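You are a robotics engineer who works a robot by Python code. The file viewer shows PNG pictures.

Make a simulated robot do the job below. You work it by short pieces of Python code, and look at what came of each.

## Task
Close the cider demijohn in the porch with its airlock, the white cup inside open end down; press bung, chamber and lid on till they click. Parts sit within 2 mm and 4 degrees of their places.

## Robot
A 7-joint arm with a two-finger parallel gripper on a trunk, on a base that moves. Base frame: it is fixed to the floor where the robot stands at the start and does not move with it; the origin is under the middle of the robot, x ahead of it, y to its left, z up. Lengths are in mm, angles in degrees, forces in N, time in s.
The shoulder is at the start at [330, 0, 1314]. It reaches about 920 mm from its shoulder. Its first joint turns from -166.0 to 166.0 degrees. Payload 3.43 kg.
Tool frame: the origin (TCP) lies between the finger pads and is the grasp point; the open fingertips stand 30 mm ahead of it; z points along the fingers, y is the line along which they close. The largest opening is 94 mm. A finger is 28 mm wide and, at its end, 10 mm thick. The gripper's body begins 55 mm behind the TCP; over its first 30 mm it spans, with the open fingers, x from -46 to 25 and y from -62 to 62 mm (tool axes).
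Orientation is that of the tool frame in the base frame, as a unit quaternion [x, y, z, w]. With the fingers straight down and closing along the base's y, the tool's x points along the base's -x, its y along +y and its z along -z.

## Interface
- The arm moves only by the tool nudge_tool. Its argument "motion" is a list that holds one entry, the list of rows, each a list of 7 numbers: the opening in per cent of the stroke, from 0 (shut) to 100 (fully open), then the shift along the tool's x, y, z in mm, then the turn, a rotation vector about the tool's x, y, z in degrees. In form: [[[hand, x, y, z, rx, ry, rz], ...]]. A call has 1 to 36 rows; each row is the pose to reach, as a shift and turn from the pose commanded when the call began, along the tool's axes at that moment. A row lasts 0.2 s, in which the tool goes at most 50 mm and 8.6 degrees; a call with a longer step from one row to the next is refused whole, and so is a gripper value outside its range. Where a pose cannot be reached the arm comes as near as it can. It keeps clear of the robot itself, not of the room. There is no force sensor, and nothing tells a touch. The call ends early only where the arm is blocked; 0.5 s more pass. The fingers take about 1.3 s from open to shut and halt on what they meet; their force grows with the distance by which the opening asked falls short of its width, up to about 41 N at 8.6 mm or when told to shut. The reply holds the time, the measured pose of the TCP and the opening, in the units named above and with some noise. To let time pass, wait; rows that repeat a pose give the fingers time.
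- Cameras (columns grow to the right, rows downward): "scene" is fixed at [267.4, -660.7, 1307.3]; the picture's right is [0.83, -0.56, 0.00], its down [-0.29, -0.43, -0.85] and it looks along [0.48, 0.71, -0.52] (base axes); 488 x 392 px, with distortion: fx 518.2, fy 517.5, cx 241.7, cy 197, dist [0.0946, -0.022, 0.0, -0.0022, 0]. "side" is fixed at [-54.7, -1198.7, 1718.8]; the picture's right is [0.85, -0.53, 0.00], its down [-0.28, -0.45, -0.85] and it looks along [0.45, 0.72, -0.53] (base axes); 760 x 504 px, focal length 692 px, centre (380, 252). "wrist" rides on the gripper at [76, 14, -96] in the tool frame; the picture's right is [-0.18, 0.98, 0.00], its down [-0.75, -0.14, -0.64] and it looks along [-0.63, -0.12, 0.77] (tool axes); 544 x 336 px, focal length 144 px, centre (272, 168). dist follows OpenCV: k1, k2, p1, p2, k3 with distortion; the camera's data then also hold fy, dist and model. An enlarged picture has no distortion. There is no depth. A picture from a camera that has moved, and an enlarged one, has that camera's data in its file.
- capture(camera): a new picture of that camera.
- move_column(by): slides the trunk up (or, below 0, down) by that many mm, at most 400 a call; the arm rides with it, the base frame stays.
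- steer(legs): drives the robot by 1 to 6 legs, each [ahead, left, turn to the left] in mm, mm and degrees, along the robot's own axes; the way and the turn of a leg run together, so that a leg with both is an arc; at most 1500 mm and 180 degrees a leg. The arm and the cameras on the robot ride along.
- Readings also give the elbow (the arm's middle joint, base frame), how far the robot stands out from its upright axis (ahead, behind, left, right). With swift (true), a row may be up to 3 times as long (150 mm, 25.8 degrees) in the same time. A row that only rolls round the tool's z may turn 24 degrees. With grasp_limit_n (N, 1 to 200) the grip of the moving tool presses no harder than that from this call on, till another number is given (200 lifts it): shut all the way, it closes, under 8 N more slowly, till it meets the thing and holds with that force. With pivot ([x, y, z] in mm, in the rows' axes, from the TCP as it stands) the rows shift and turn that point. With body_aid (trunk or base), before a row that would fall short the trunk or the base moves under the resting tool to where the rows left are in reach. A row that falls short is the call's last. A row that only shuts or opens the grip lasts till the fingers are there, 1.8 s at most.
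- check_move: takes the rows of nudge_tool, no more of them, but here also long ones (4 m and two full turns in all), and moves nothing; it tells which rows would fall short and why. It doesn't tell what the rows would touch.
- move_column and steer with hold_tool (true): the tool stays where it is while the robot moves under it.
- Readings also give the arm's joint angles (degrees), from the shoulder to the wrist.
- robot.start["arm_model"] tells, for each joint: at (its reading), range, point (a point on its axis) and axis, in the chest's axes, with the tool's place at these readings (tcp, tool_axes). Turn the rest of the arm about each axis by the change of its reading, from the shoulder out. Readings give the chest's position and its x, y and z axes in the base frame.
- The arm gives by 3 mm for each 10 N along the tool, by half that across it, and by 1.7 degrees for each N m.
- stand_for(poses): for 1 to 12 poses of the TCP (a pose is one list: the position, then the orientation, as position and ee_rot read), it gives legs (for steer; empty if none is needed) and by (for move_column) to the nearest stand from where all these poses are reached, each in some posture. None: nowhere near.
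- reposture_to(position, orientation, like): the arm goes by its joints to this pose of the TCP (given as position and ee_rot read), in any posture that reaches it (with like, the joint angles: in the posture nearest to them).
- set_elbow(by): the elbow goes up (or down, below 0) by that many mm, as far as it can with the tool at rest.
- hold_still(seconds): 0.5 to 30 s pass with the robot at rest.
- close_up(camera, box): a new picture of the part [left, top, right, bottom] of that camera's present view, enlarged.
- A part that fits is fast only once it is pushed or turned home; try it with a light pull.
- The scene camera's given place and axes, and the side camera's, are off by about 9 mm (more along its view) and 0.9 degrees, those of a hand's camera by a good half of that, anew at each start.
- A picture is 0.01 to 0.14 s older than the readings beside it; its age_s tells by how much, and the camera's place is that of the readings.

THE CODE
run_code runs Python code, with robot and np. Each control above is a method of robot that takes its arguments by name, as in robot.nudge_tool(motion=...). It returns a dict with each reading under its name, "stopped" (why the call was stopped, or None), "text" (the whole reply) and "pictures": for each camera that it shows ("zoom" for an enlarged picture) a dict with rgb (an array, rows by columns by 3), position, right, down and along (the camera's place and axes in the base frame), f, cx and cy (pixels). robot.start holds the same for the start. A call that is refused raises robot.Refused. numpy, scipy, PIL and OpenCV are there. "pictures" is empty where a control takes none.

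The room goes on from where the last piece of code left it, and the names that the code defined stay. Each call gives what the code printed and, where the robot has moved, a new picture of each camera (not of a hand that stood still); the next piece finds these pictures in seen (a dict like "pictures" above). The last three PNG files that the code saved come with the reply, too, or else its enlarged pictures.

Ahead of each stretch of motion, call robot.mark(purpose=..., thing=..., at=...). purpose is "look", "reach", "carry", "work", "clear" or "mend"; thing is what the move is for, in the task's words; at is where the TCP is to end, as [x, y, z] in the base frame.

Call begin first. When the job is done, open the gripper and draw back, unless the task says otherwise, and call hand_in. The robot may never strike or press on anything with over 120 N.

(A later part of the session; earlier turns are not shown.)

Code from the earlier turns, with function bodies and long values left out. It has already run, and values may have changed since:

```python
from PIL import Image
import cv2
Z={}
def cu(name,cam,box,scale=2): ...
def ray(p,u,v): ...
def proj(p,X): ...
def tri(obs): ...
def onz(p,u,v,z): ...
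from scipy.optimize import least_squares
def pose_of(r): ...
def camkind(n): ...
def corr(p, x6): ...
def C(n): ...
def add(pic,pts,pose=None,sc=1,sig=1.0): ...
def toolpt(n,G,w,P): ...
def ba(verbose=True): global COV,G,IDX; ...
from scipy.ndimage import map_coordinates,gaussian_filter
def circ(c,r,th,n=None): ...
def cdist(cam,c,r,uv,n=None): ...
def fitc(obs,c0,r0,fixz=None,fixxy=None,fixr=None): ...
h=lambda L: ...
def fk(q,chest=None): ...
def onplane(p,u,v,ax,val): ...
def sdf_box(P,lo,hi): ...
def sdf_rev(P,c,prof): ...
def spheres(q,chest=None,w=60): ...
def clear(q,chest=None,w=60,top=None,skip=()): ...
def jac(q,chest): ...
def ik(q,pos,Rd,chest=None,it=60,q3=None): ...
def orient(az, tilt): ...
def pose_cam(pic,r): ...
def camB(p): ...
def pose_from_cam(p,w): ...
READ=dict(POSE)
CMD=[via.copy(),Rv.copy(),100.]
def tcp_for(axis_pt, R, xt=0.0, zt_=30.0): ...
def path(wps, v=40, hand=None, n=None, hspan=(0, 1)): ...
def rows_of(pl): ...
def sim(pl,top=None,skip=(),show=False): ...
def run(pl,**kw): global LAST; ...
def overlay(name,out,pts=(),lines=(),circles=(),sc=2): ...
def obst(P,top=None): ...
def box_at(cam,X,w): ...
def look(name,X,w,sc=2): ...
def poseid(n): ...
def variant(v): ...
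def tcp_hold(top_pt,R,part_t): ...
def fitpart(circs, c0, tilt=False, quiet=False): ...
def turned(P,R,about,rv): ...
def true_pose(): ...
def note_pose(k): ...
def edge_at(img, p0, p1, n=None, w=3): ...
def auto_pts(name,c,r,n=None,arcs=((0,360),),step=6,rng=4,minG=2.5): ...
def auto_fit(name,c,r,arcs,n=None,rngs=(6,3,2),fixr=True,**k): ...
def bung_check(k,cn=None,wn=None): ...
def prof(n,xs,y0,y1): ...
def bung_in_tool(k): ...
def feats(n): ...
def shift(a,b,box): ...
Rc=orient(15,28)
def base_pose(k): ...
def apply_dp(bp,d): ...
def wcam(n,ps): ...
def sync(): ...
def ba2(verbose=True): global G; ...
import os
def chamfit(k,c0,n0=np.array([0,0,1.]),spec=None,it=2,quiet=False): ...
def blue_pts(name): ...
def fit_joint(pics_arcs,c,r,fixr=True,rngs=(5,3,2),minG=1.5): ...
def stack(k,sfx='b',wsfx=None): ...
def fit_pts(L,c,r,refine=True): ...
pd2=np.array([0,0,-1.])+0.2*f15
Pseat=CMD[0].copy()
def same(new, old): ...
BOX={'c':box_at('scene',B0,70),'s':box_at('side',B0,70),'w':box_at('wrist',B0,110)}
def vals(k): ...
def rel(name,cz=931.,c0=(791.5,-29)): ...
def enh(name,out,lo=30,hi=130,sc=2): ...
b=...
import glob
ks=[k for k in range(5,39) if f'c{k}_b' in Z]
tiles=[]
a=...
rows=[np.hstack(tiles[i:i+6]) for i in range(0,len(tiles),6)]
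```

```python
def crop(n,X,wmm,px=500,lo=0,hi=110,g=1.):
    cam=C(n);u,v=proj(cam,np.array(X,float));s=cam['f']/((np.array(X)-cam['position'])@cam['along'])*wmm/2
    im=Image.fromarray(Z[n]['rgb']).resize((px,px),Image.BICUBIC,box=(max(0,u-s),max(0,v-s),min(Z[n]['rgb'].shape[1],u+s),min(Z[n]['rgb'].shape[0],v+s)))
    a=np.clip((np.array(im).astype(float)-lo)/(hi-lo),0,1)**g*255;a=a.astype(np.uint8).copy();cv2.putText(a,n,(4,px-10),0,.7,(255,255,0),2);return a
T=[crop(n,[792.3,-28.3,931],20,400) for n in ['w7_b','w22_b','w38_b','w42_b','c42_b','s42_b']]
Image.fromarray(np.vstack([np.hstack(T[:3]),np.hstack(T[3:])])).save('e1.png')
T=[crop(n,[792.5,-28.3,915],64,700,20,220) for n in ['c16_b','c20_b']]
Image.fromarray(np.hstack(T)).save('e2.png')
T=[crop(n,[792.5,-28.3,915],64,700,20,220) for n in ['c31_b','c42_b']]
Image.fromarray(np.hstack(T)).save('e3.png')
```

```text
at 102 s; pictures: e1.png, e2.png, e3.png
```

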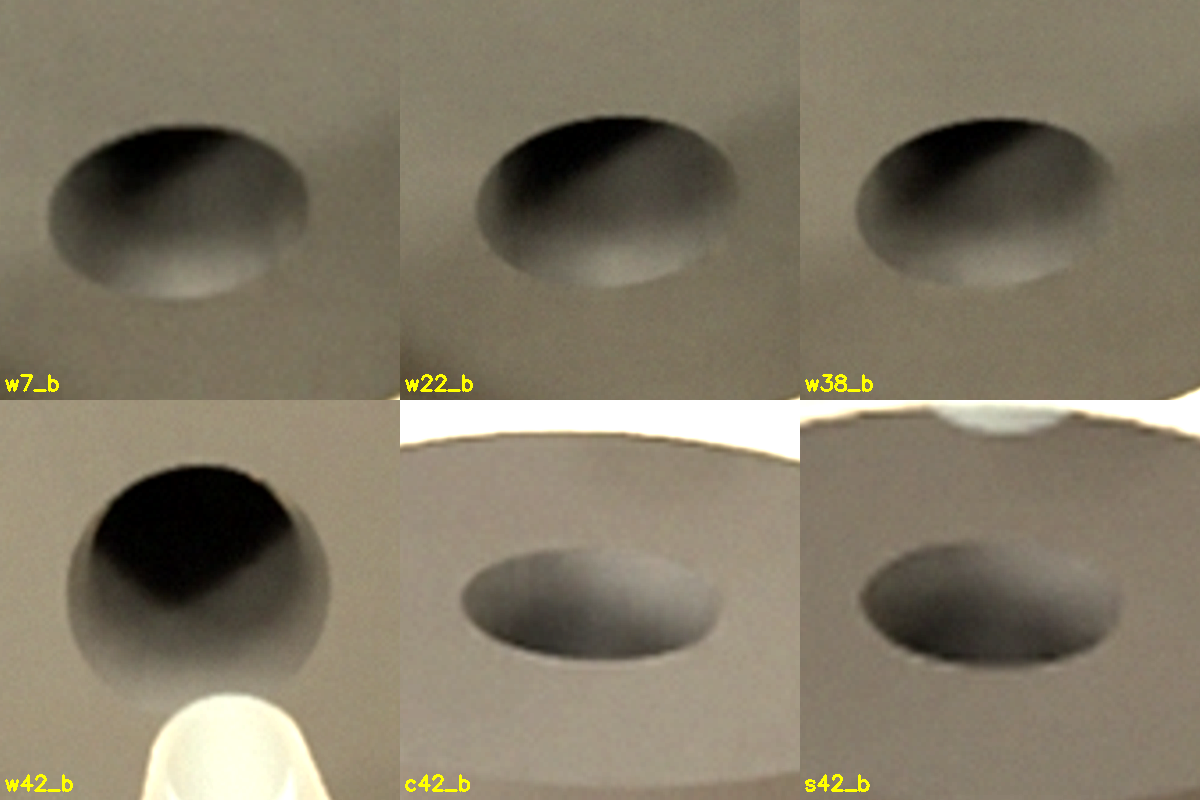

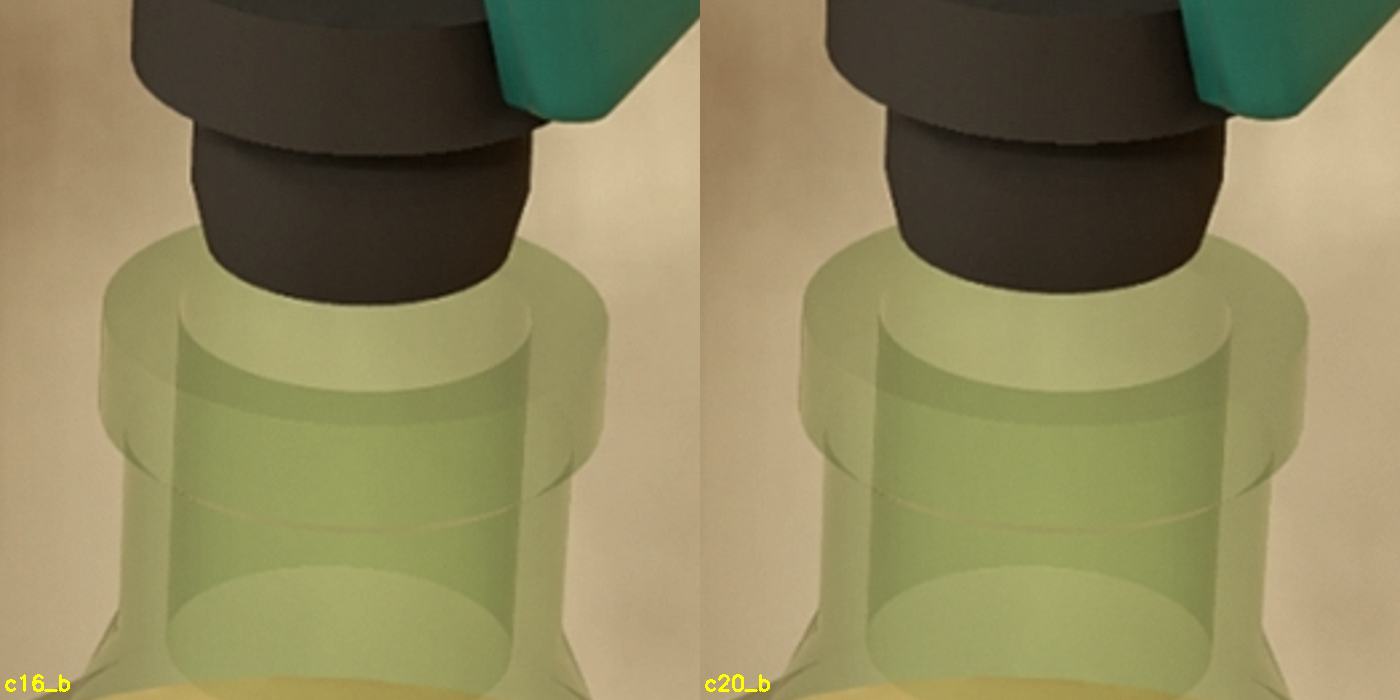

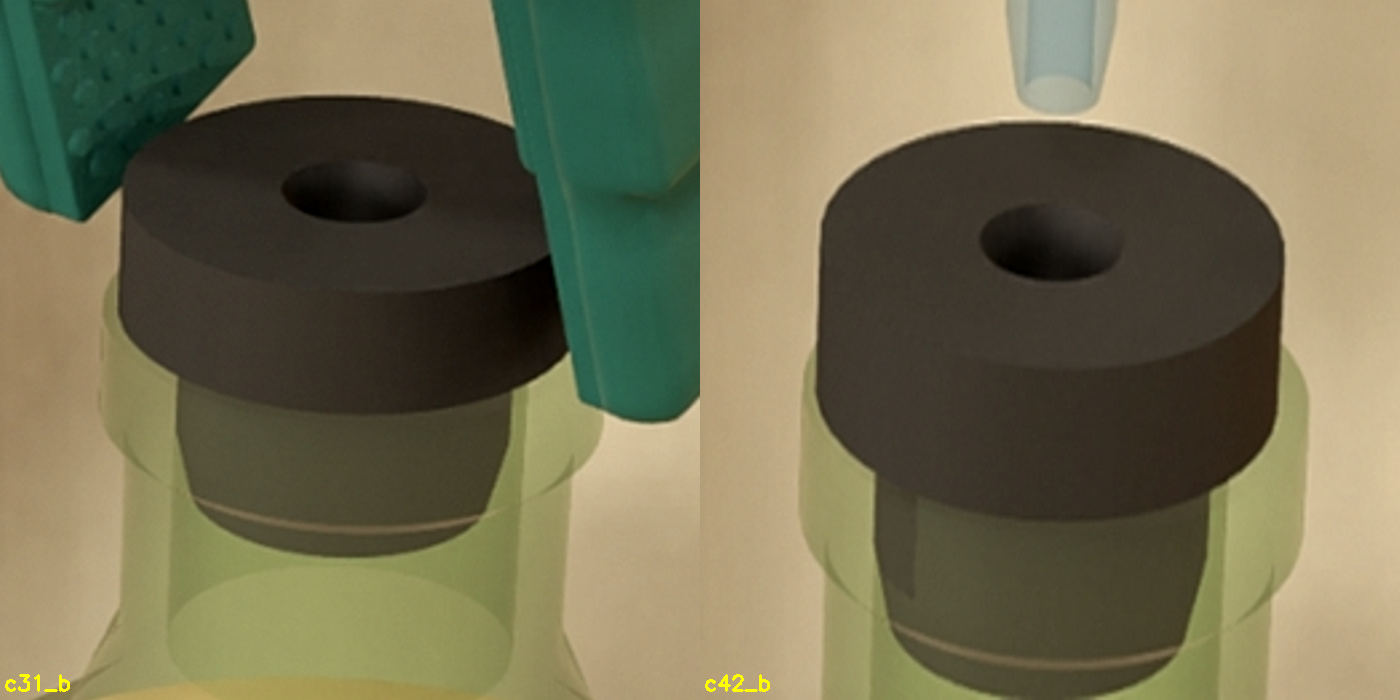

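```python
import io,contextlib
def offs(k,sfx='b',zf=None):
    cn,wn=f'c{k}_{sfx}',f'w{k}_{sfx}'
    # scene: plug bottom and flange bottom circles, against the fixed neck
    cam=C(cn);im=Z[cn]['rgb']
    res={}
    X=np.array([792.6,-28.3,925.]);v=X[:2]-cam['position'][:2];v/=np.linalg.norm(v);l=np.array([v[1],-v[0],0])
    p0=proj(cam,X-l*23.5)*2;p1=proj(cam,X-l*18.5)*2;e=edge_at(im,p0,p1,w=2);fl=-23.5+5*np.linalg.norm(e-p0)/np.linalg.norm(p1-p0)
    X2=np.array([792.6,-28.3,912.]);p0=proj(cam,X2-l*25)*2;p1=proj(cam,X2-l*21.5)*2;e=edge_at(im,p0,p1,w=3);rl=-25+3.5*np.linalg.norm(e-p0)/np.linalg.norm(p1-p0)
    sl=(fl+21.0)-(rl+23.1)
    wl=np.nan
    if wn in Z:
        try:
            a=auto_fit(wn,[792.6,-28.3,884.9],16.0,[(-100,-35),(35,100)],minG=1.2,rngs=(8,5,3,2),fixr=False)
            b=auto_fit(wn,[792.6,-28.3,931],6.55,[(-100,100)],rngs=(9,5,3,2),fixr=False)
            d=(b[0]-a[0])[:2];cw=C(wn);vw=a[0][:2]-cw['position'][:2];vw/=np.linalg.norm(vw);lw=np.array([-vw[1],vw[0]]);wl=d@lw
            xy=np.linalg.solve([l[:2],lw],[sl,wl])
            return round(sl,2),round(wl,2),xy.round(2),round(a[1],1),round(b[1],1)
        except Exception as e: pass
    return round(sl,2),
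for k in ks+[42]: print(k,offs(k))
```

```text
5 (np.float64(0.8), np.float64(-0.46), array([ 0.76, -0.34]), np.float64(16.1), np.float64(6.8))
6 (np.float64(0.1), np.float64(-0.48), array([-0.31, -0.54]), np.float64(16.1), np.float64(6.8))
7 (np.float64(0.86), np.float64(-0.48), array([ 0.84, -0.35]), np.float64(16.0), np.float64(6.6))
8 (np.float64(-0.05), np.float64(-0.33), array([-0.4, -0.4]), np.float64(16.0), np.float64(6.5))
9 (np.float64(0.69), np.float64(-1.03), array([ 0.03, -1.04]), np.float64(16.0), np.float64(6.7))
10 (np.float64(-1.3), np.float64(1.07), array([-0.9 ,  0.95]), np.float64(16.0), np.float64(6.5))
11 (np.float64(-1.61), np.float64(0.85), array([-1.57,  0.63]), np.float64(16.0), np.float64(6.5))
12 (np.float64(-0.92),)
13 (np.float64(-0.97), np.float64(0.79), array([-0.67,  0.7 ]), np.float64(16.0), np.float64(6.5))
14 (np.float64(-0.84), np.float64(0.85), array([-0.42,  0.8 ]), np.float64(16.4), np.float64(6.6))
15 (np.float64(-0.17), np.float64(0.16), array([-0.1 ,  0.14]), np.float64(16.1), np.float64(6.8))
16 (np.float64(1.84),)
17 (np.float64(-0.37), np.float64(0.43), array([-0.14,  0.41]), np.float64(16.0), np.float64(6.5))
18 (np.float64(-1.43), np.float64(1.22), array([-0.95,  1.09]), np.float64(16.0), np.float64(6.7))
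19 (np.float64(-1.31), np.float64(1.1), array([-0.88,  0.99]), np.float64(16.0), np.float64(6.6))
20 (np.float64(1.84),)
21 (np.float64(-1.27), np.float64(0.76), array([-1.17,  0.58]), np.float64(16.0), np.float64(6.6))
22 (np.float64(-1.23), np.float64(0.71), array([-1.17,  0.53]), np.float64(16.0), np.float64(6.6))
23 (np.float64(0.03), np.float64(-0.76), array([-0.69, -0.89]), np.float64(16.0), np.float64(6.6))
24 (np.float64(-0.07), np.float64(-0.91), array([-1.01, -1.11]), np.float64(16.0), np.float64(6.6))
25 (np.float64(-0.07), np.float64(-0.85), array([-0.93, -1.01]), np.float64(16.0), np.float64(6.6))
26 (np.float64(-1.38), np.float64(0.54), array([-1.54,  0.31]), np.float64(16.0), np.float64(6.6))
27 (np.float64(-0.42), np.float64(0.47), array([-0.18,  0.44]), np.float64(16.1), np.float64(6.6))
28 (np.float64(-0.86), np.float64(0.62), array([-0.69,  0.52]), np.float64(16.1), np.float64(6.6))
29 (np.float64(-1.3), np.float64(0.64), array([-1.34,  0.42]), np.float64(16.1), np.float64(6.6))
30 (np.float64(-0.66), np.float64(0.62), array([-0.4 ,  0.56]), np.float64(16.1), np.float64(6.6))
31 (np.float64(-1.22), np.float64(0.57), array([-1.3 ,  0.34]), np.float64(15.9), np.float64(6.5))
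32 (np.float64(-1.2), np.float64(0.53), array([-1.29,  0.31]), np.float64(15.9), np.float64(6.5))
33 (np.float64(0.5), np.float64(-1.0), array([-0.22, -1.05]), np.float64(16.0), np.float64(6.6))
34 (np.float64(0.69), np.float64(-1.01), array([ 0.05, -1.02]), np.float64(16.1), np.float64(6.6))
35 (np.float64(0.74), np.float64(-1.04), array([ 0.09, -1.04]), np.float64(16.1), np.float64(6.6))
36 (np.float64(1.13), np.float64(-2.28), array([-0.54, -2.41]), np.float64(16.2), np.float64(4.2))
37 (np.float64(-1.14), np.float64(0.68), array([-1.05,  0.52]), np.float64(16.0), np.float64(6.6))
38 (np.float64(-0.86), np.float64(0.58), array([-0.73,  0.47]), np.float64(16.1), np.float64(6.6))
42 (np.float64(-0.87),)
at 102 s; pictures: none, as the robot has not moved
```

```python
AX=np.array([792.3,-28.7])
def rect(n,z0=880,z1=945,hw=28,step=.05,zs=.2,ax=None):
    ax=AX if ax is None else ax
    cam=C(n);o=cam['position'];v=ax-o[:2];D=np.linalg.norm(v);az=np.arctan2(v[1],v[0])
    s=np.arange(-hw,hw+1e-6,step);z=np.arange(z1,z0,-zs);a=az-s/D   # s grows to the right
    X=np.stack(np.broadcast_arrays(o[0]+D*np.cos(a)[None],o[1]+D*np.sin(a)[None],z[:,None]),-1)
    uv=proj(cam,X.reshape(-1,3)).reshape(len(z),len(s),2)-.5
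    im=np.stack([map_coordinates(Z[n]['rgb'][...,c].astype(float),[uv[...,1],uv[...,0]],order=3,cval=0) for c in range(3)],-1)
    return im,s,z,np.array([np.sin(az),-np.cos(az)]),D
T=[]
for n in ['c45_b','s45_c','w45_b']:
    im,s,z,l,D=rect(n,step=.1,zs=.1);print(n,l.round(2),round(D))
    a=(np.clip(im/220,0,1)**.8*255).astype(np.uint8).copy()
    for zz in range(890,945,10): cv2.putText(a,str(zz),(2,int((945-zz)*10)+4),0,.4,(255,255,0),1)
    T.append(a)
Image.fromarray(np.hstack(T)).save('e1.png')
```

```text
c45_b [ 0.77 -0.64] 802
s45_c [ 0.81 -0.58] 1447
w45_b [ 0.18 -0.98] 106
at 102 s; pictures: e1.png
```

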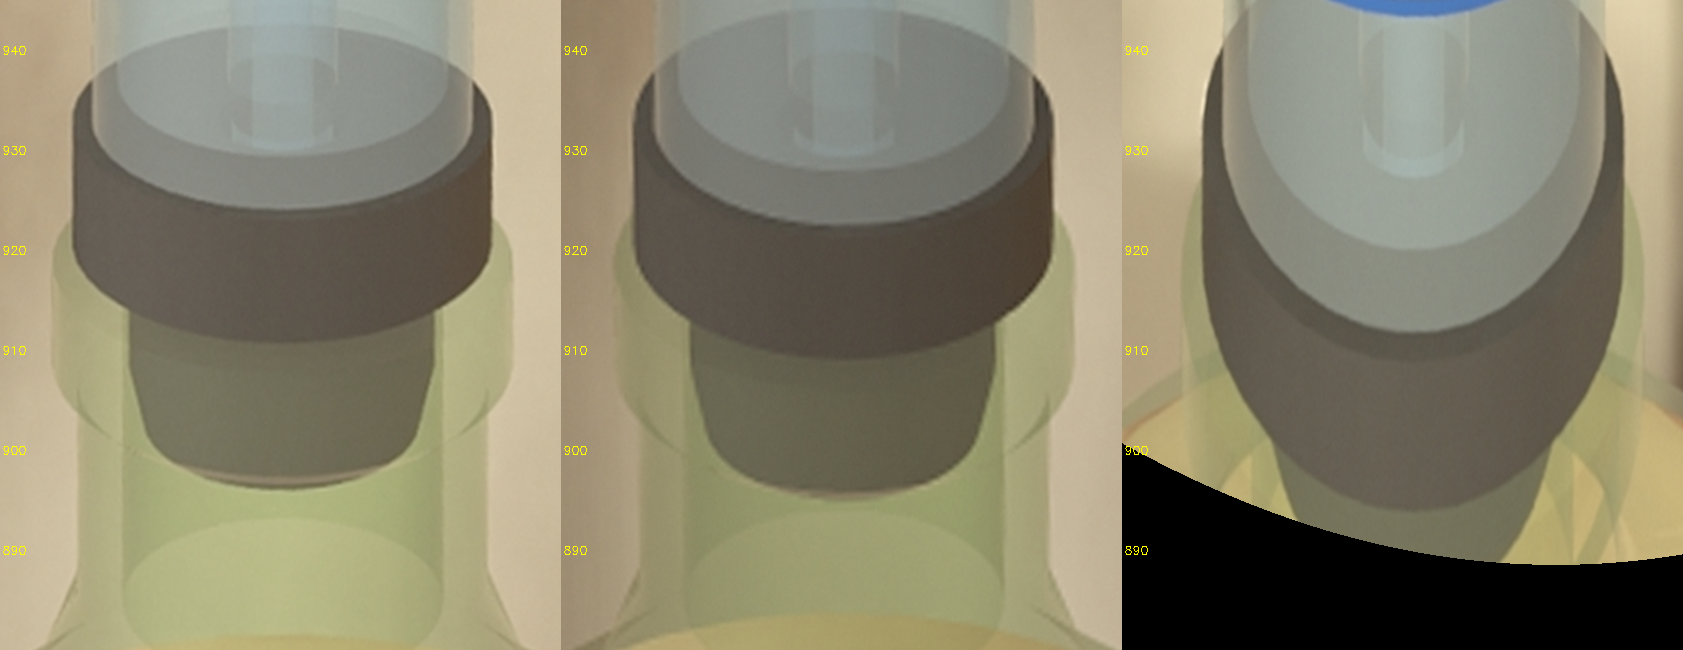

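```python
def edges(n,zr,r,win=1.4,R=None,chroma=False):
    im,s,z,l,D=R or rect(n);m=(z>zr[0])&(z<zr[1]);pr=im[m].mean(0)
    g=np.linalg.norm(np.gradient(gaussian_filter(pr,(2,0)),axis=0),axis=1);out=[]
    for sg in (-1,1):
        w=np.abs(s-sg*r)<win;i=np.flatnonzero(w)[np.argmax(g[w])];mm=(np.abs(s-s[i])<.4)
        out.append(np.sum(s[mm]*g[mm]**2)/np.sum(g[mm]**2))
    return (out[0]+out[1])/2,(out[1]-out[0])/2
def centring(k,sfx='b',lift=0,names=None):
    A=[];b=[]
    for n in names or (f'c{k}_{sfx}',f'w{k}_{sfx}'):
        R=rect(n);f=edges(n,(924+lift,929+lift),21,R=R,win=1.6)
        im,s,z,l,D=R
        m=(z>(909 if n[0]!='w' else 912))&(z<(916 if n[0]!='w' else 918));pr=im[m].mean(0)
        g=np.linalg.norm(np.gradient(gaussian_filter(pr,(2,0)),axis=0),axis=1);e=[]
        for sg in (-1,1):
            w=(np.abs(s-f[0]-sg*23.3)<1.45);i=np.flatnonzero(w)[np.argmax(g[w])];mm=(np.abs(s-s[i])<.3);e.append(np.sum(s[mm]*g[mm]**2)/np.sum(g[mm]**2))
        r=((e[0]+e[1])/2,(e[1]-e[0])/2)
        print('  ',n,'flange',np.round(f,2),'rim',np.round(r,2),'off',round(f[0]-r[0],2));A.append(l);b.append(f[0]-r[0])
    xy=np.linalg.lstsq(np.array(A),np.array(b),rcond=None)[0];print(k,'bung - neck',xy.round(2));return xy
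centring(45,lift=2);centring(44);centring(43)
P1=Pseat+[0.45,0.3,0]
pl=[(P1+[0,0,1.2],Rc,0.),(P1,Rc,0.),(P1+pd2*1.5,Rc,0.),(P1+pd2*3,Rc,0.)]
robot.mark(purpose='work',thing='bung',at=P1.round(1).tolist())
run(pl);note_pose(46)
cu('c46_b','scene',BOX['c']);cu('w46_b','wrist',BOX['w']);sync();centring(46)
```

```text
c45_b flange [ 0.19 20.98] rim [ 0.17 23.11] off 0.02
   w45_b flange [ 1.07 21.1 ] rim [ 0.99 23.12] off 0.08
45 bung - neck [-0.05 -0.09]
   c44_b flange [-0.02 20.99] rim [ 0.18 23.12] off -0.2
   w44_b flange [ 0.23 21.27] rim [ 0.01 23.22] off 0.22
44 bung - neck [-0.52 -0.31]
   c43_b flange [-0.1  20.99] rim [ 0.17 23.11] off -0.26
   w43_b flange [ 0.22 21.28] rim [ 0.02 23.22] off 0.2
43 bung - neck [-0.6 -0.3]
stopped None | pos [785.7 -28.5 990.7] err [-1.8  1.7  3.1] rot err [ 0.14 -0.14  0.2 ] w 36.6 q [36.0, 4.9, -39.3, 120.7, 8.4, -96.5, -8.2] chest [329.9, -0.4, 1387.5]
["joints allow a turn about the tool's z of: [180.0, -160.0]"]
true [785.82 -30.23 990.31] true-cmd [-1.65 -0.02  2.73] rot [ 0.03 -0.09  0.18]
c46_b (392, 488, 3) 3566.1 -60.6 563.7
w46_b (336, 544, 3) 712.3 276.9 439.8
   c46_b flange [-0.24 20.97] rim [ 0.18 23.11] off -0.42
   w46_b flange [-1.25 21.25] rim [-0.75 23.31] off -0.5
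46 bung - neck [-0.14  0.48]
at 103 s; pictures: scene, wrist, side, c46_b.png, w46_b.png
```

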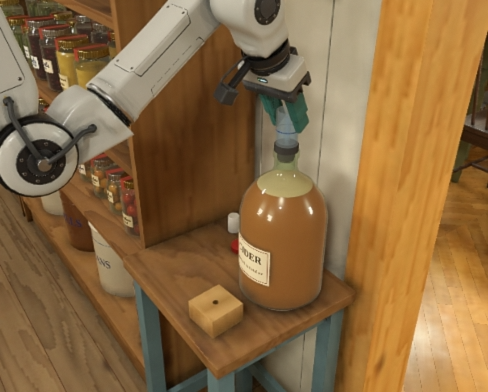

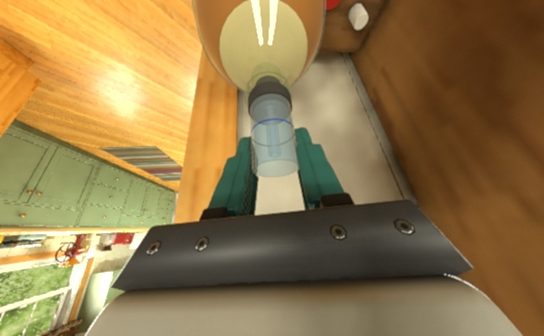

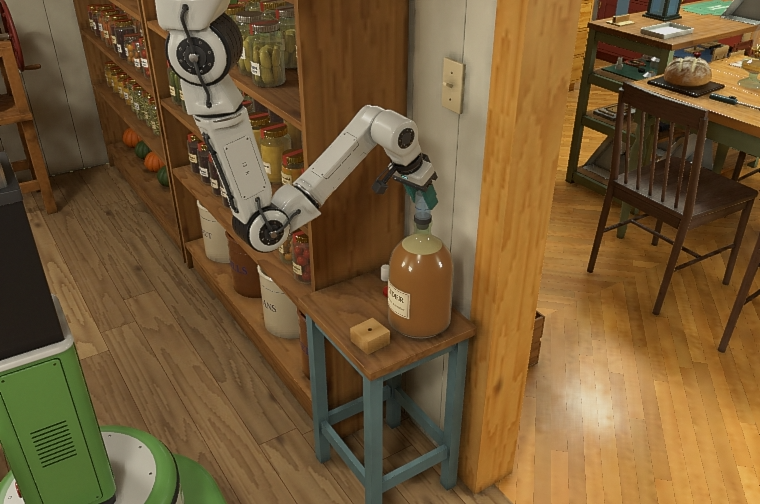

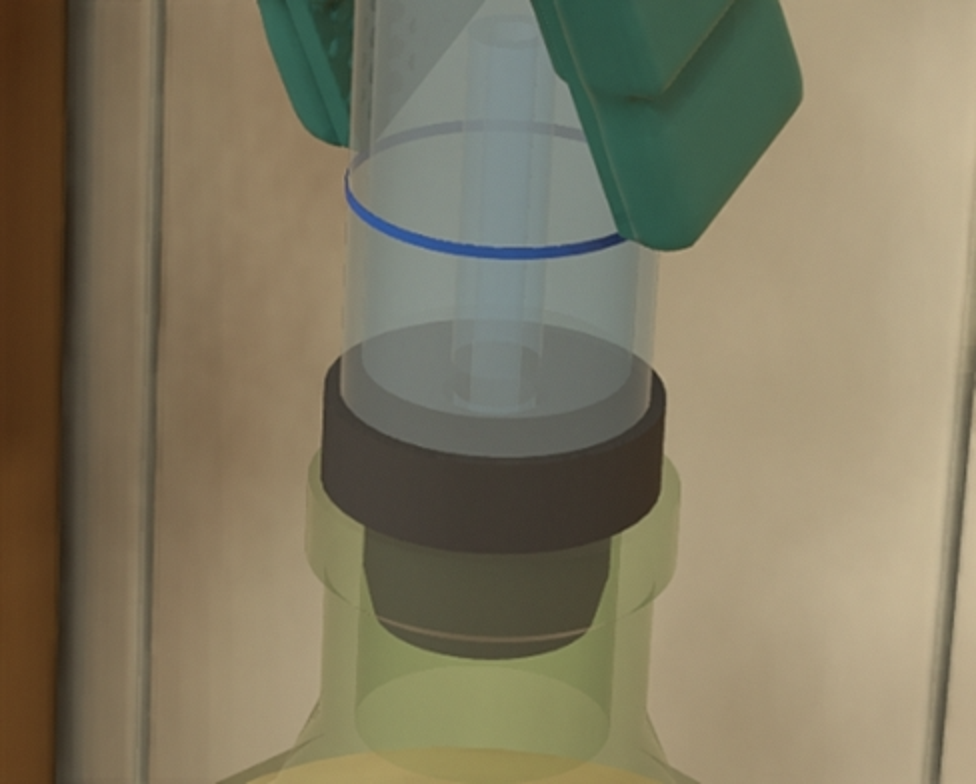

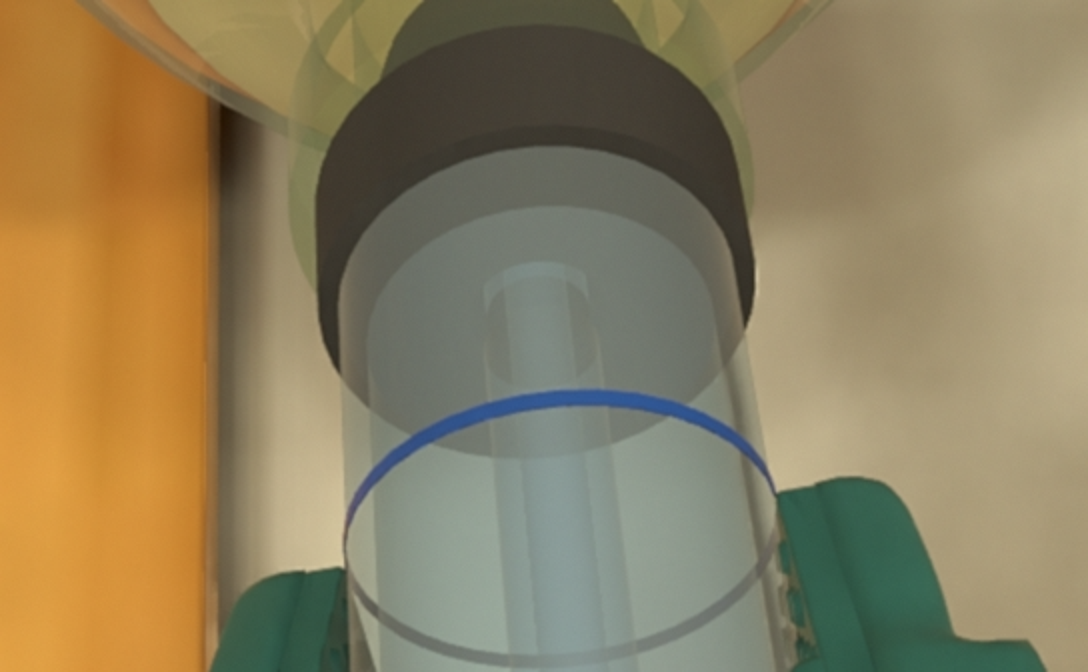

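```python
P2=Pseat+[0.55,-0.2,0]
pl=[(P1+[0,0,0],Rc,0.),(P2+[-0.3,-0.2,2.0],Rc,0.),(P2+[0,0,1.2],Rc,0.),(P2,Rc,0.),(P2+pd2*1.5,Rc,0.),(P2+pd2*3,Rc,0.)]
robot.mark(purpose='work',thing='bung',at=P2.round(1).tolist())
run(pl);note_pose(47)
cu('c47_b','scene',BOX['c']);cu('w47_b','wrist',BOX['w']);sync();centring(47)
```

```text
stopped None | pos [787.2 -30.8 990.2] err [-0.4 -0.1  2.6] rot err [ 0.14 -0.14  0.2 ] w 36.6 q [35.9, 5.0, -39.1, 120.6, 8.5, -96.5, -8.2] chest [330.0, -0.4, 1387.5]
["joints allow a turn about the tool's z of: [180.0, -160.0]"]
true [786.37 -31.53 989.3 ] true-cmd [-1.2  -0.82  1.72] rot [ 0.06 -0.13  0.11]
c47_b (392, 488, 3) 3566.1 -60.6 563.7
w47_b (336, 544, 3) 712.3 276.9 439.8
   c47_b flange [ 0.71 21.  ] rim [ 0.17 23.11] off 0.54
   w47_b flange [ 0.7  21.11] rim [ 0.39 23.24] off 0.31
47 bung - neck [ 0.51 -0.22]
at 104 s; pictures: scene, wrist, side, c47_b.png, w47_b.png
```

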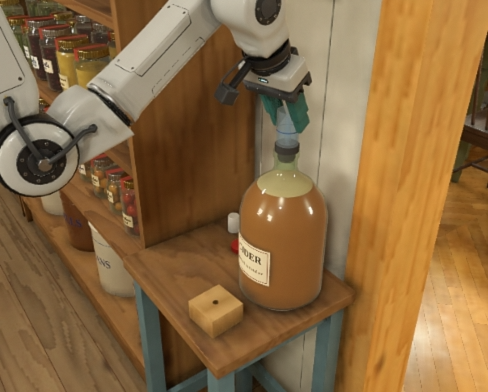

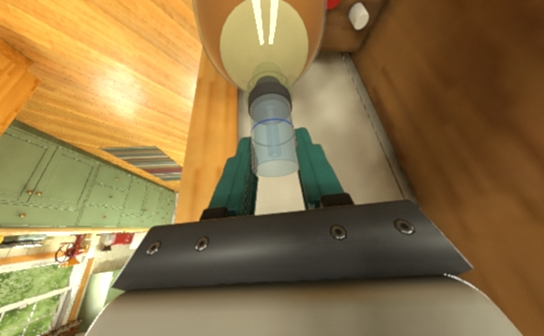

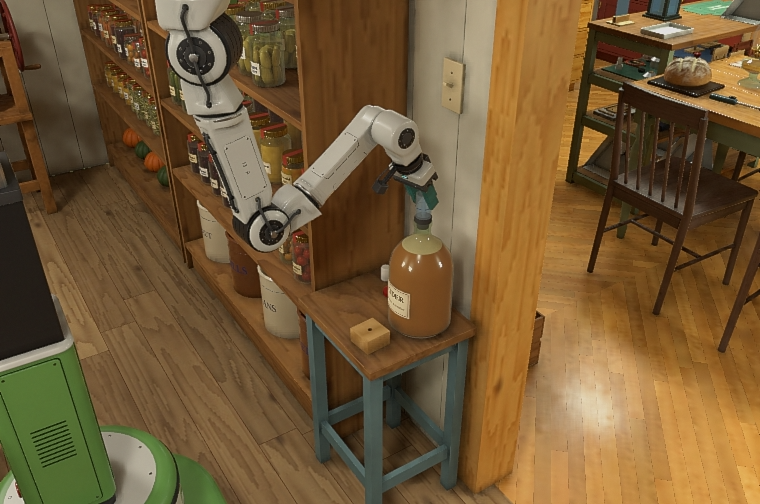

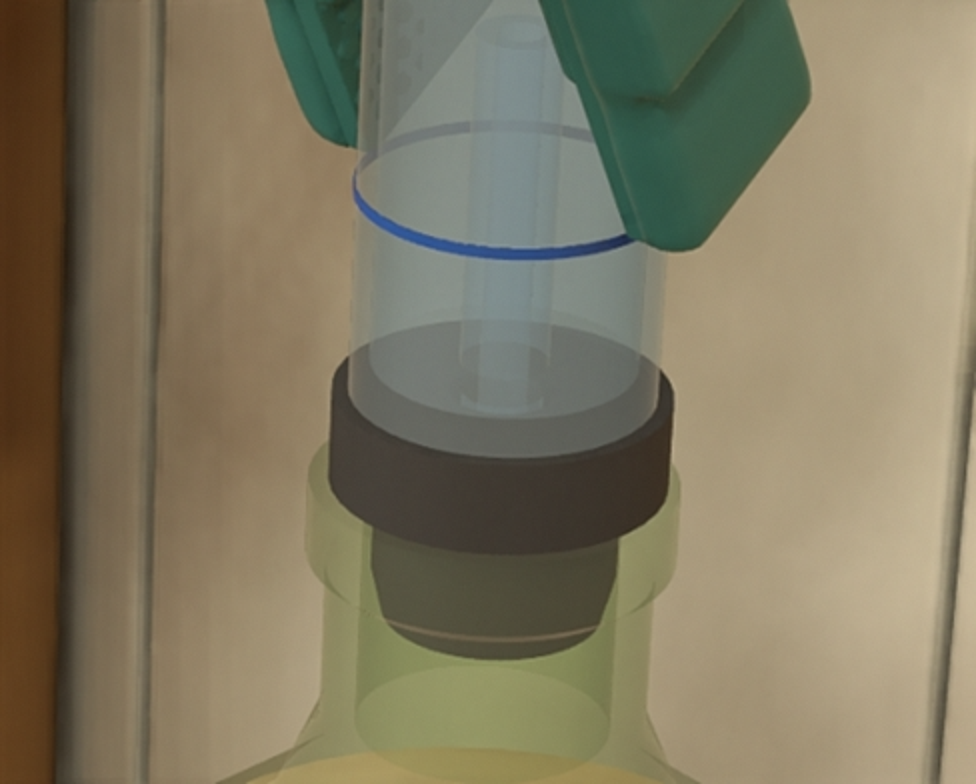

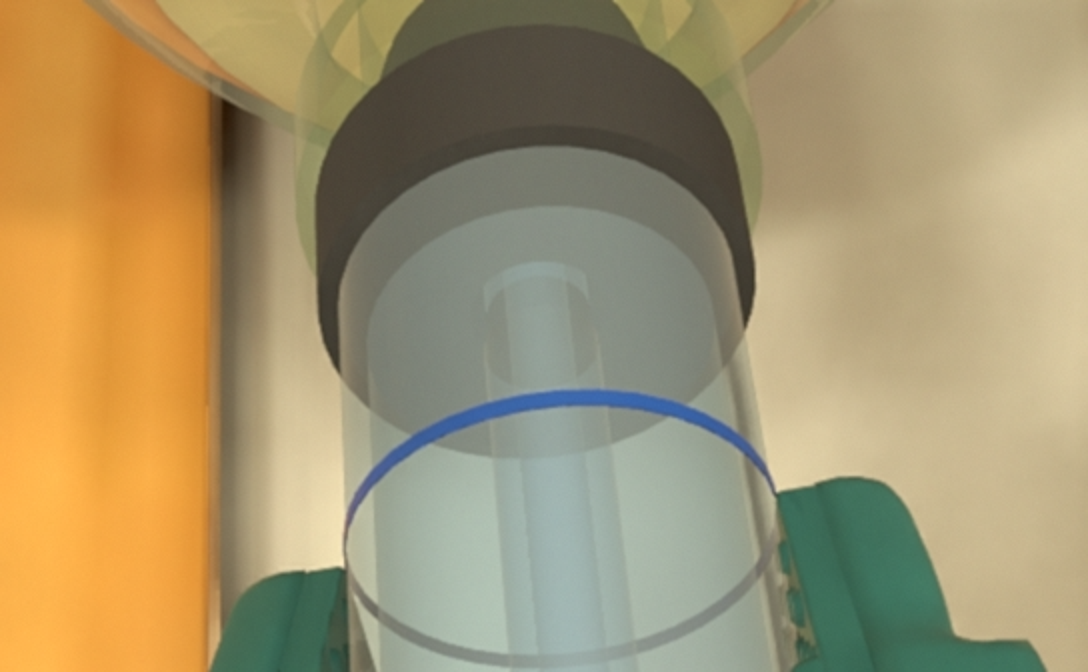

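```python
Pc=CMD[0].copy()
run([(Pc+[-1.1,0.45,0.3],Rc,0.)]);note_pose(48)
cu('c48_b','scene',BOX['c']);cu('w48_b','wrist',BOX['w']);sync();centring(48)
for f in glob.glob('?48_b.png'): os.remove(f)
```

```text
stopped None | pos [787.1 -30.7 990.2] err [ 0.6 -0.4  2.3] rot err [ 0.04 -0.26  0.17] w 36.6 q [35.9, 4.9, -39.1, 120.6, 8.4, -96.4, -8.3] chest [330.0, -0.4, 1387.4]
["joints allow a turn about the tool's z of: [180.0, -160.0]"]
true [786.26 -31.51 989.29] true-cmd [-0.21 -1.25  1.4 ] rot [ 0.01 -0.23  0.1 ]
c48_b (392, 488, 3) 3566.1 -60.6 563.7
w48_b (336, 544, 3) 712.3 276.9 439.8
   c48_b flange [ 0.71 21.  ] rim [ 0.17 23.11] off 0.54
   w48_b flange [ 0.73 21.1 ] rim [ 0.41 23.23] off 0.31
48 bung - neck [ 0.51 -0.23]
at 104 s; pictures: scene, wrist, side, 419_zoom.png, 420_zoom.png
```

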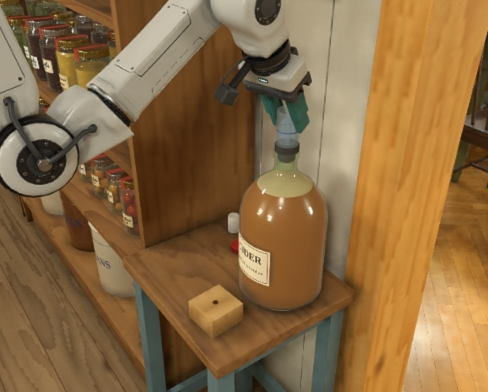

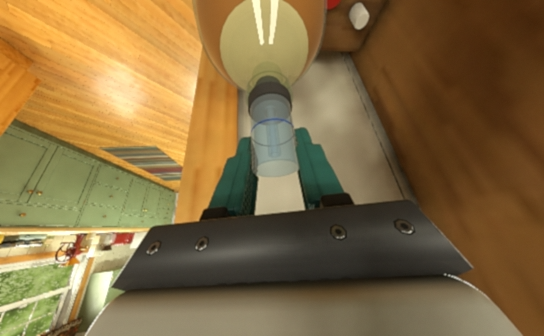

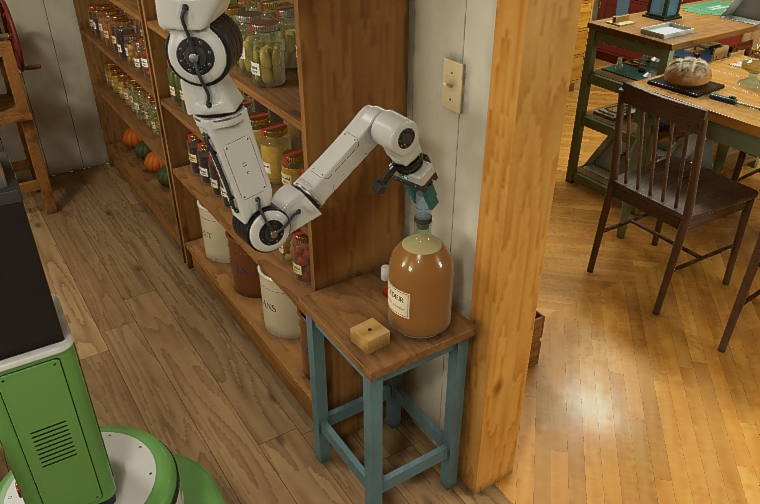

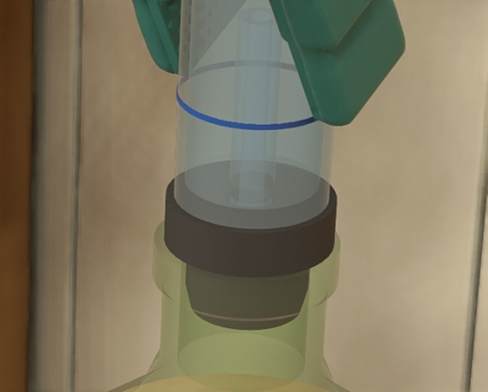

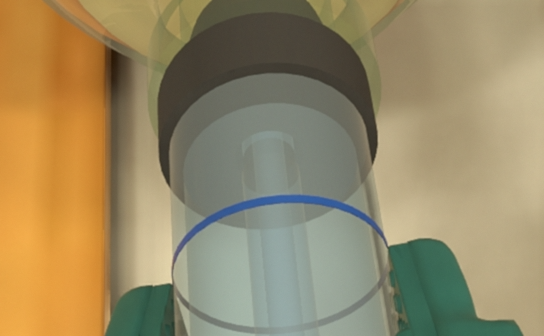

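```python
def snap(k,lift=0):
    note_pose(k)
    for cam,p in (('scene','c'),('wrist','w')):
        Z[f'{p}{k}_b']=robot.close_up(camera=cam,box=BOX[p])['pictures']['zoom']
    sync();xy=centring(k,lift=lift)
    im=Z[f'c{k}_b']['rgb'];print('plug bottom px',edge_at(im,(490,635),(490,675))[1].round(2),'blue',np.round(2*np.mean([p[1] for p in blue_pts(f'c{k}_b') if 240<p[0]<270]),2))
    Image.fromarray(np.hstack([Z[f'c{k}_b']['rgb'][:336],Z[f'w{k}_b']['rgb']])).save('now.png')
    return xy
run([(CMD[0]+[-0.2,0,1.0],Rc,0.)]);snap(49)
```

```text
stopped None | pos [786.9 -30.7 990.2] err [ 0.6 -0.4  1.3] rot err [ 0.06 -0.37  0.16] w 36.6 q [35.9, 4.8, -39.1, 120.8, 8.4, -96.3, -8.4] chest [330.2, -0.5, 1387.3]
["joints allow a turn about the tool's z of: [180.0, -160.0]"]
true [786.53 -31.07 990.83] true-cmd [ 0.27 -0.8   1.95] rot [ 0.01 -0.36  0.22]
   c49_b flange [ 0.68 21.  ] rim [ 0.16 23.11] off 0.52
   w49_b flange [ 0.52 21.08] rim [ 0.22 23.21] off 0.3
49 bung - neck [ 0.5  -0.21]
plug bottom px 660.11 blue 253.96
at 105 s; pictures: scene, wrist, side, now.png
```

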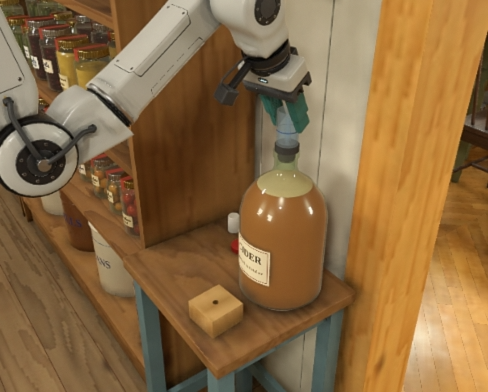

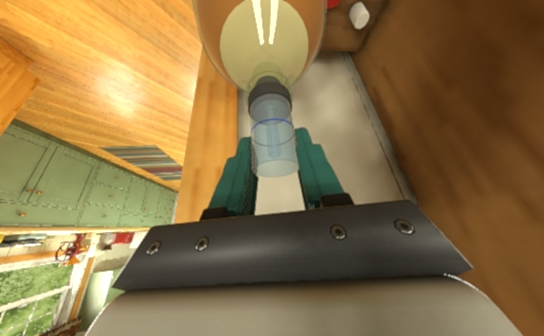

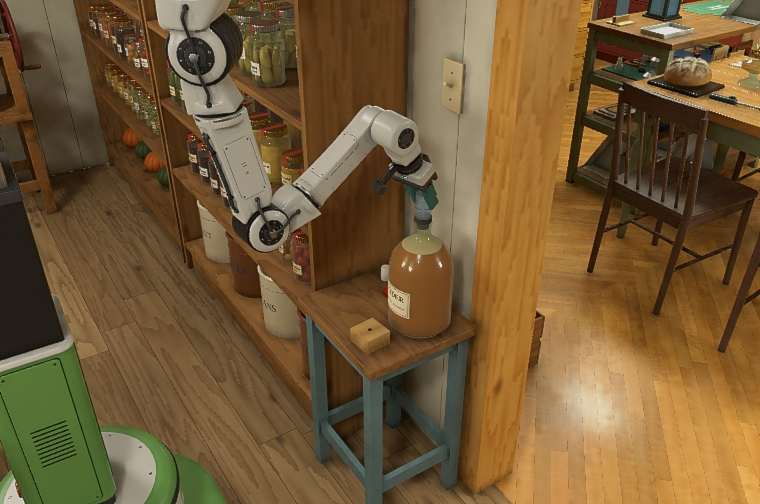

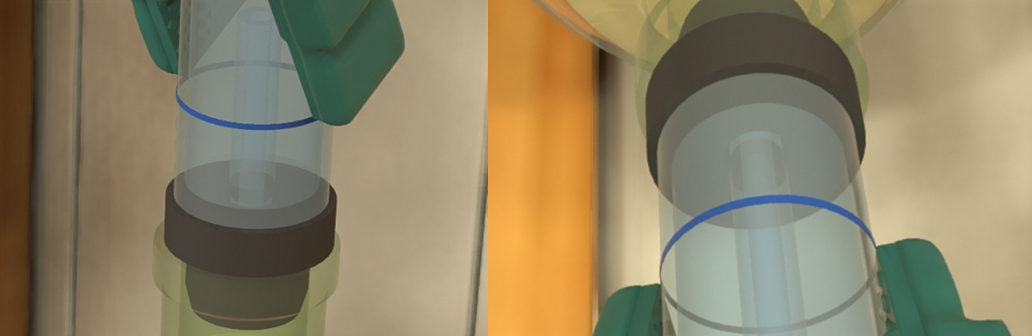

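```python
run([(CMD[0]+[-0.15,0,0.9],Rc,0.)]);snap(50)
```

```text
stopped None | pos [786.9 -30.7 990.2] err [ 0.8 -0.4  0.4] rot err [ 0.06 -0.37  0.16] w 36.6 q [35.9, 4.8, -39.0, 120.8, 8.3, -96.3, -8.4] chest [330.2, -0.5, 1387.2]
["joints allow a turn about the tool's z of: [180.0, -160.0]"]
true [786.44 -31.05 990.91] true-cmd [ 0.32 -0.79  1.13] rot [-0.02 -0.35  0.19]
   c50_b flange [ 0.64 21.  ] rim [ 0.17 23.12] off 0.47
   w50_b flange [ 0.52 21.09] rim [ 0.23 23.21] off 0.29
50 bung - neck [ 0.43 -0.22]
plug bottom px 660.08 blue 254.17
at 105 s; pictures: scene, wrist, side, now.png
```

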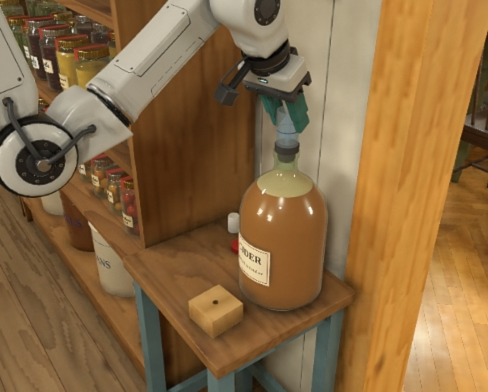

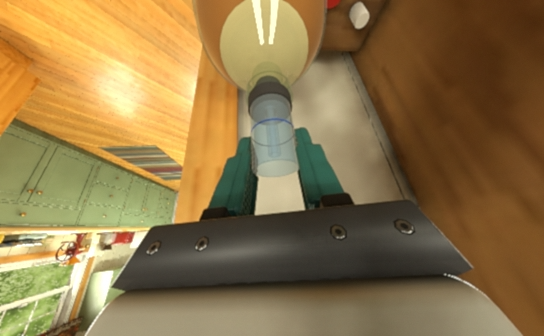

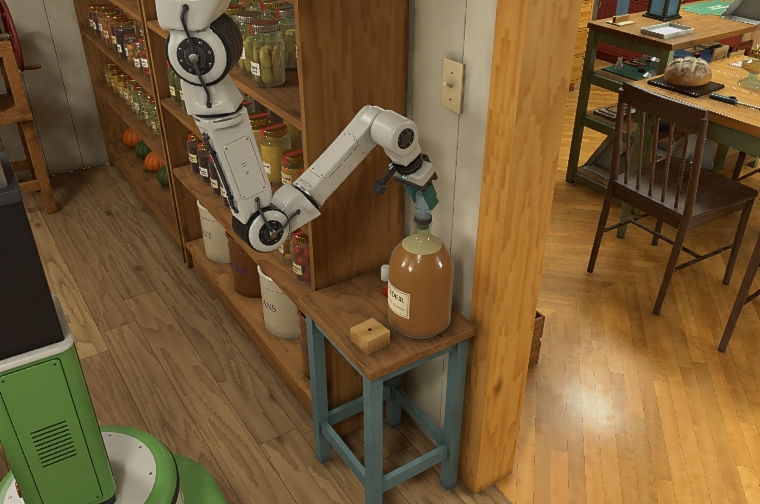

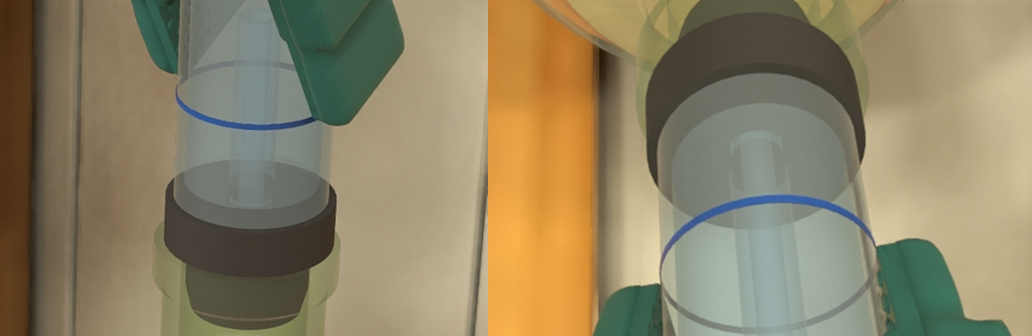

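```python
run([(CMD[0]+[-0.4,0.25,0.3],Rc,0.)]);snap(51);print(CMD[0]-Pseat)
```

```text
stopped None | pos [786.8 -30.7 990.2] err [ 1.1 -0.7  0.1] rot err [ 0.06 -0.37  0.16] w 36.6 q [35.9, 4.8, -39.1, 120.8, 8.3, -96.4, -8.4] chest [330.2, -0.5, 1387.3]
["joints allow a turn about the tool's z of: [180.0, -160.0]"]
true [786.4  -30.94 990.84] true-cmd [ 0.68 -0.93  0.75] rot [-0.03 -0.32  0.2 ]
   c51_b flange [ 0.52 20.99] rim [ 0.16 23.12] off 0.36
   w51_b flange [ 0.46 21.11] rim [ 0.24 23.2 ] off 0.22
51 bung - neck [ 0.32 -0.17]
plug bottom px 660.21 blue 254.15
[-0.72  0.66 -0.5 ]
at 106 s; pictures: scene, wrist, side, now.png
```

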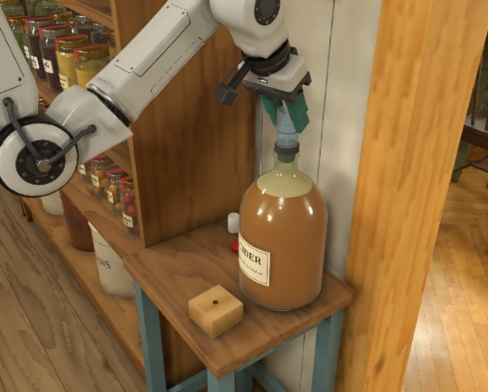

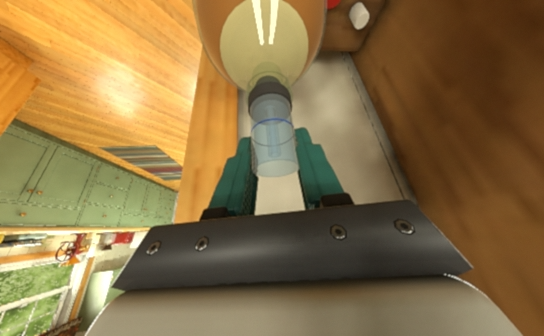

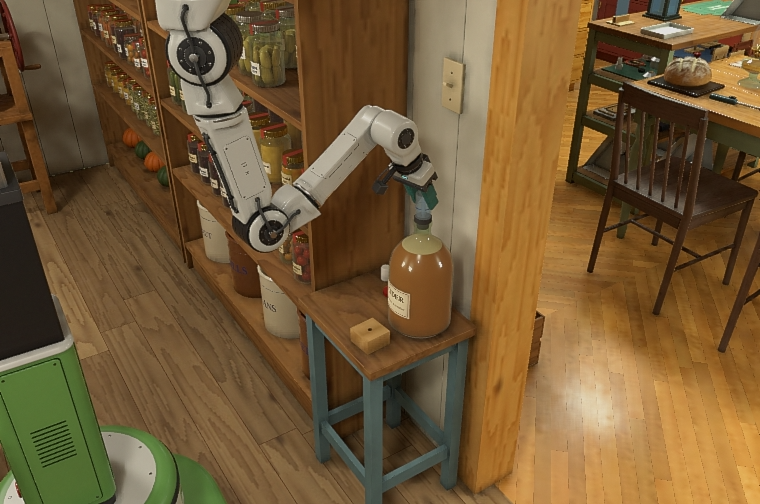

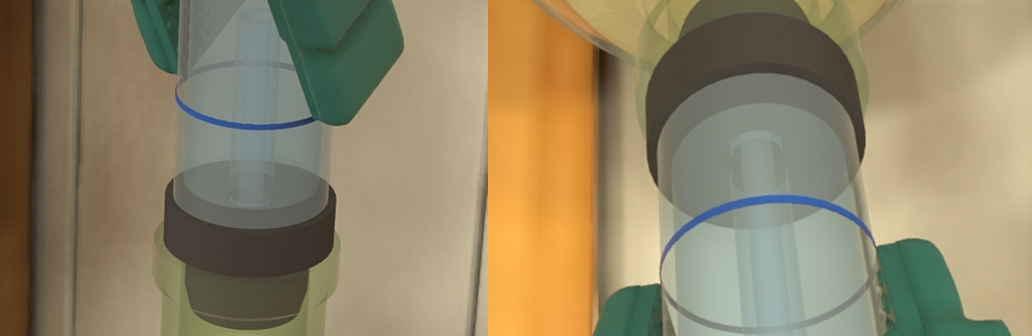

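```python
run([(CMD[0]+[-0.5,0.28,0.],Rc,0.)]);snap(52);print(CMD[0]-Pseat)
```

```text
stopped None | pos [786.3 -30.5 992.1] err [ 1.1 -0.8  2. ] rot err [ 0.04 -0.26  0.17] w 36.6 q [35.8, 4.7, -39.1, 120.9, 8.2, -96.5, -8.3] chest [330.1, -0.5, 1387.3]
["joints allow a turn about the tool's z of: [180.0, -160.0]"]
true [785.74 -29.5  991.2 ] true-cmd [0.52 0.23 1.12] rot [ 0.02 -0.24  0.2 ]
   c52_b flange [-0.5 21. ] rim [ 0.16 23.11] off -0.67
   w52_b flange [-0.47 21.21] rim [-0.02 23.14] off -0.45
52 bung - neck [-0.56  0.36]
plug bottom px 661.21 blue 254.56
[-1.22  0.94 -0.5 ]
at 106 s; pictures: scene, wrist, side, now.png
```

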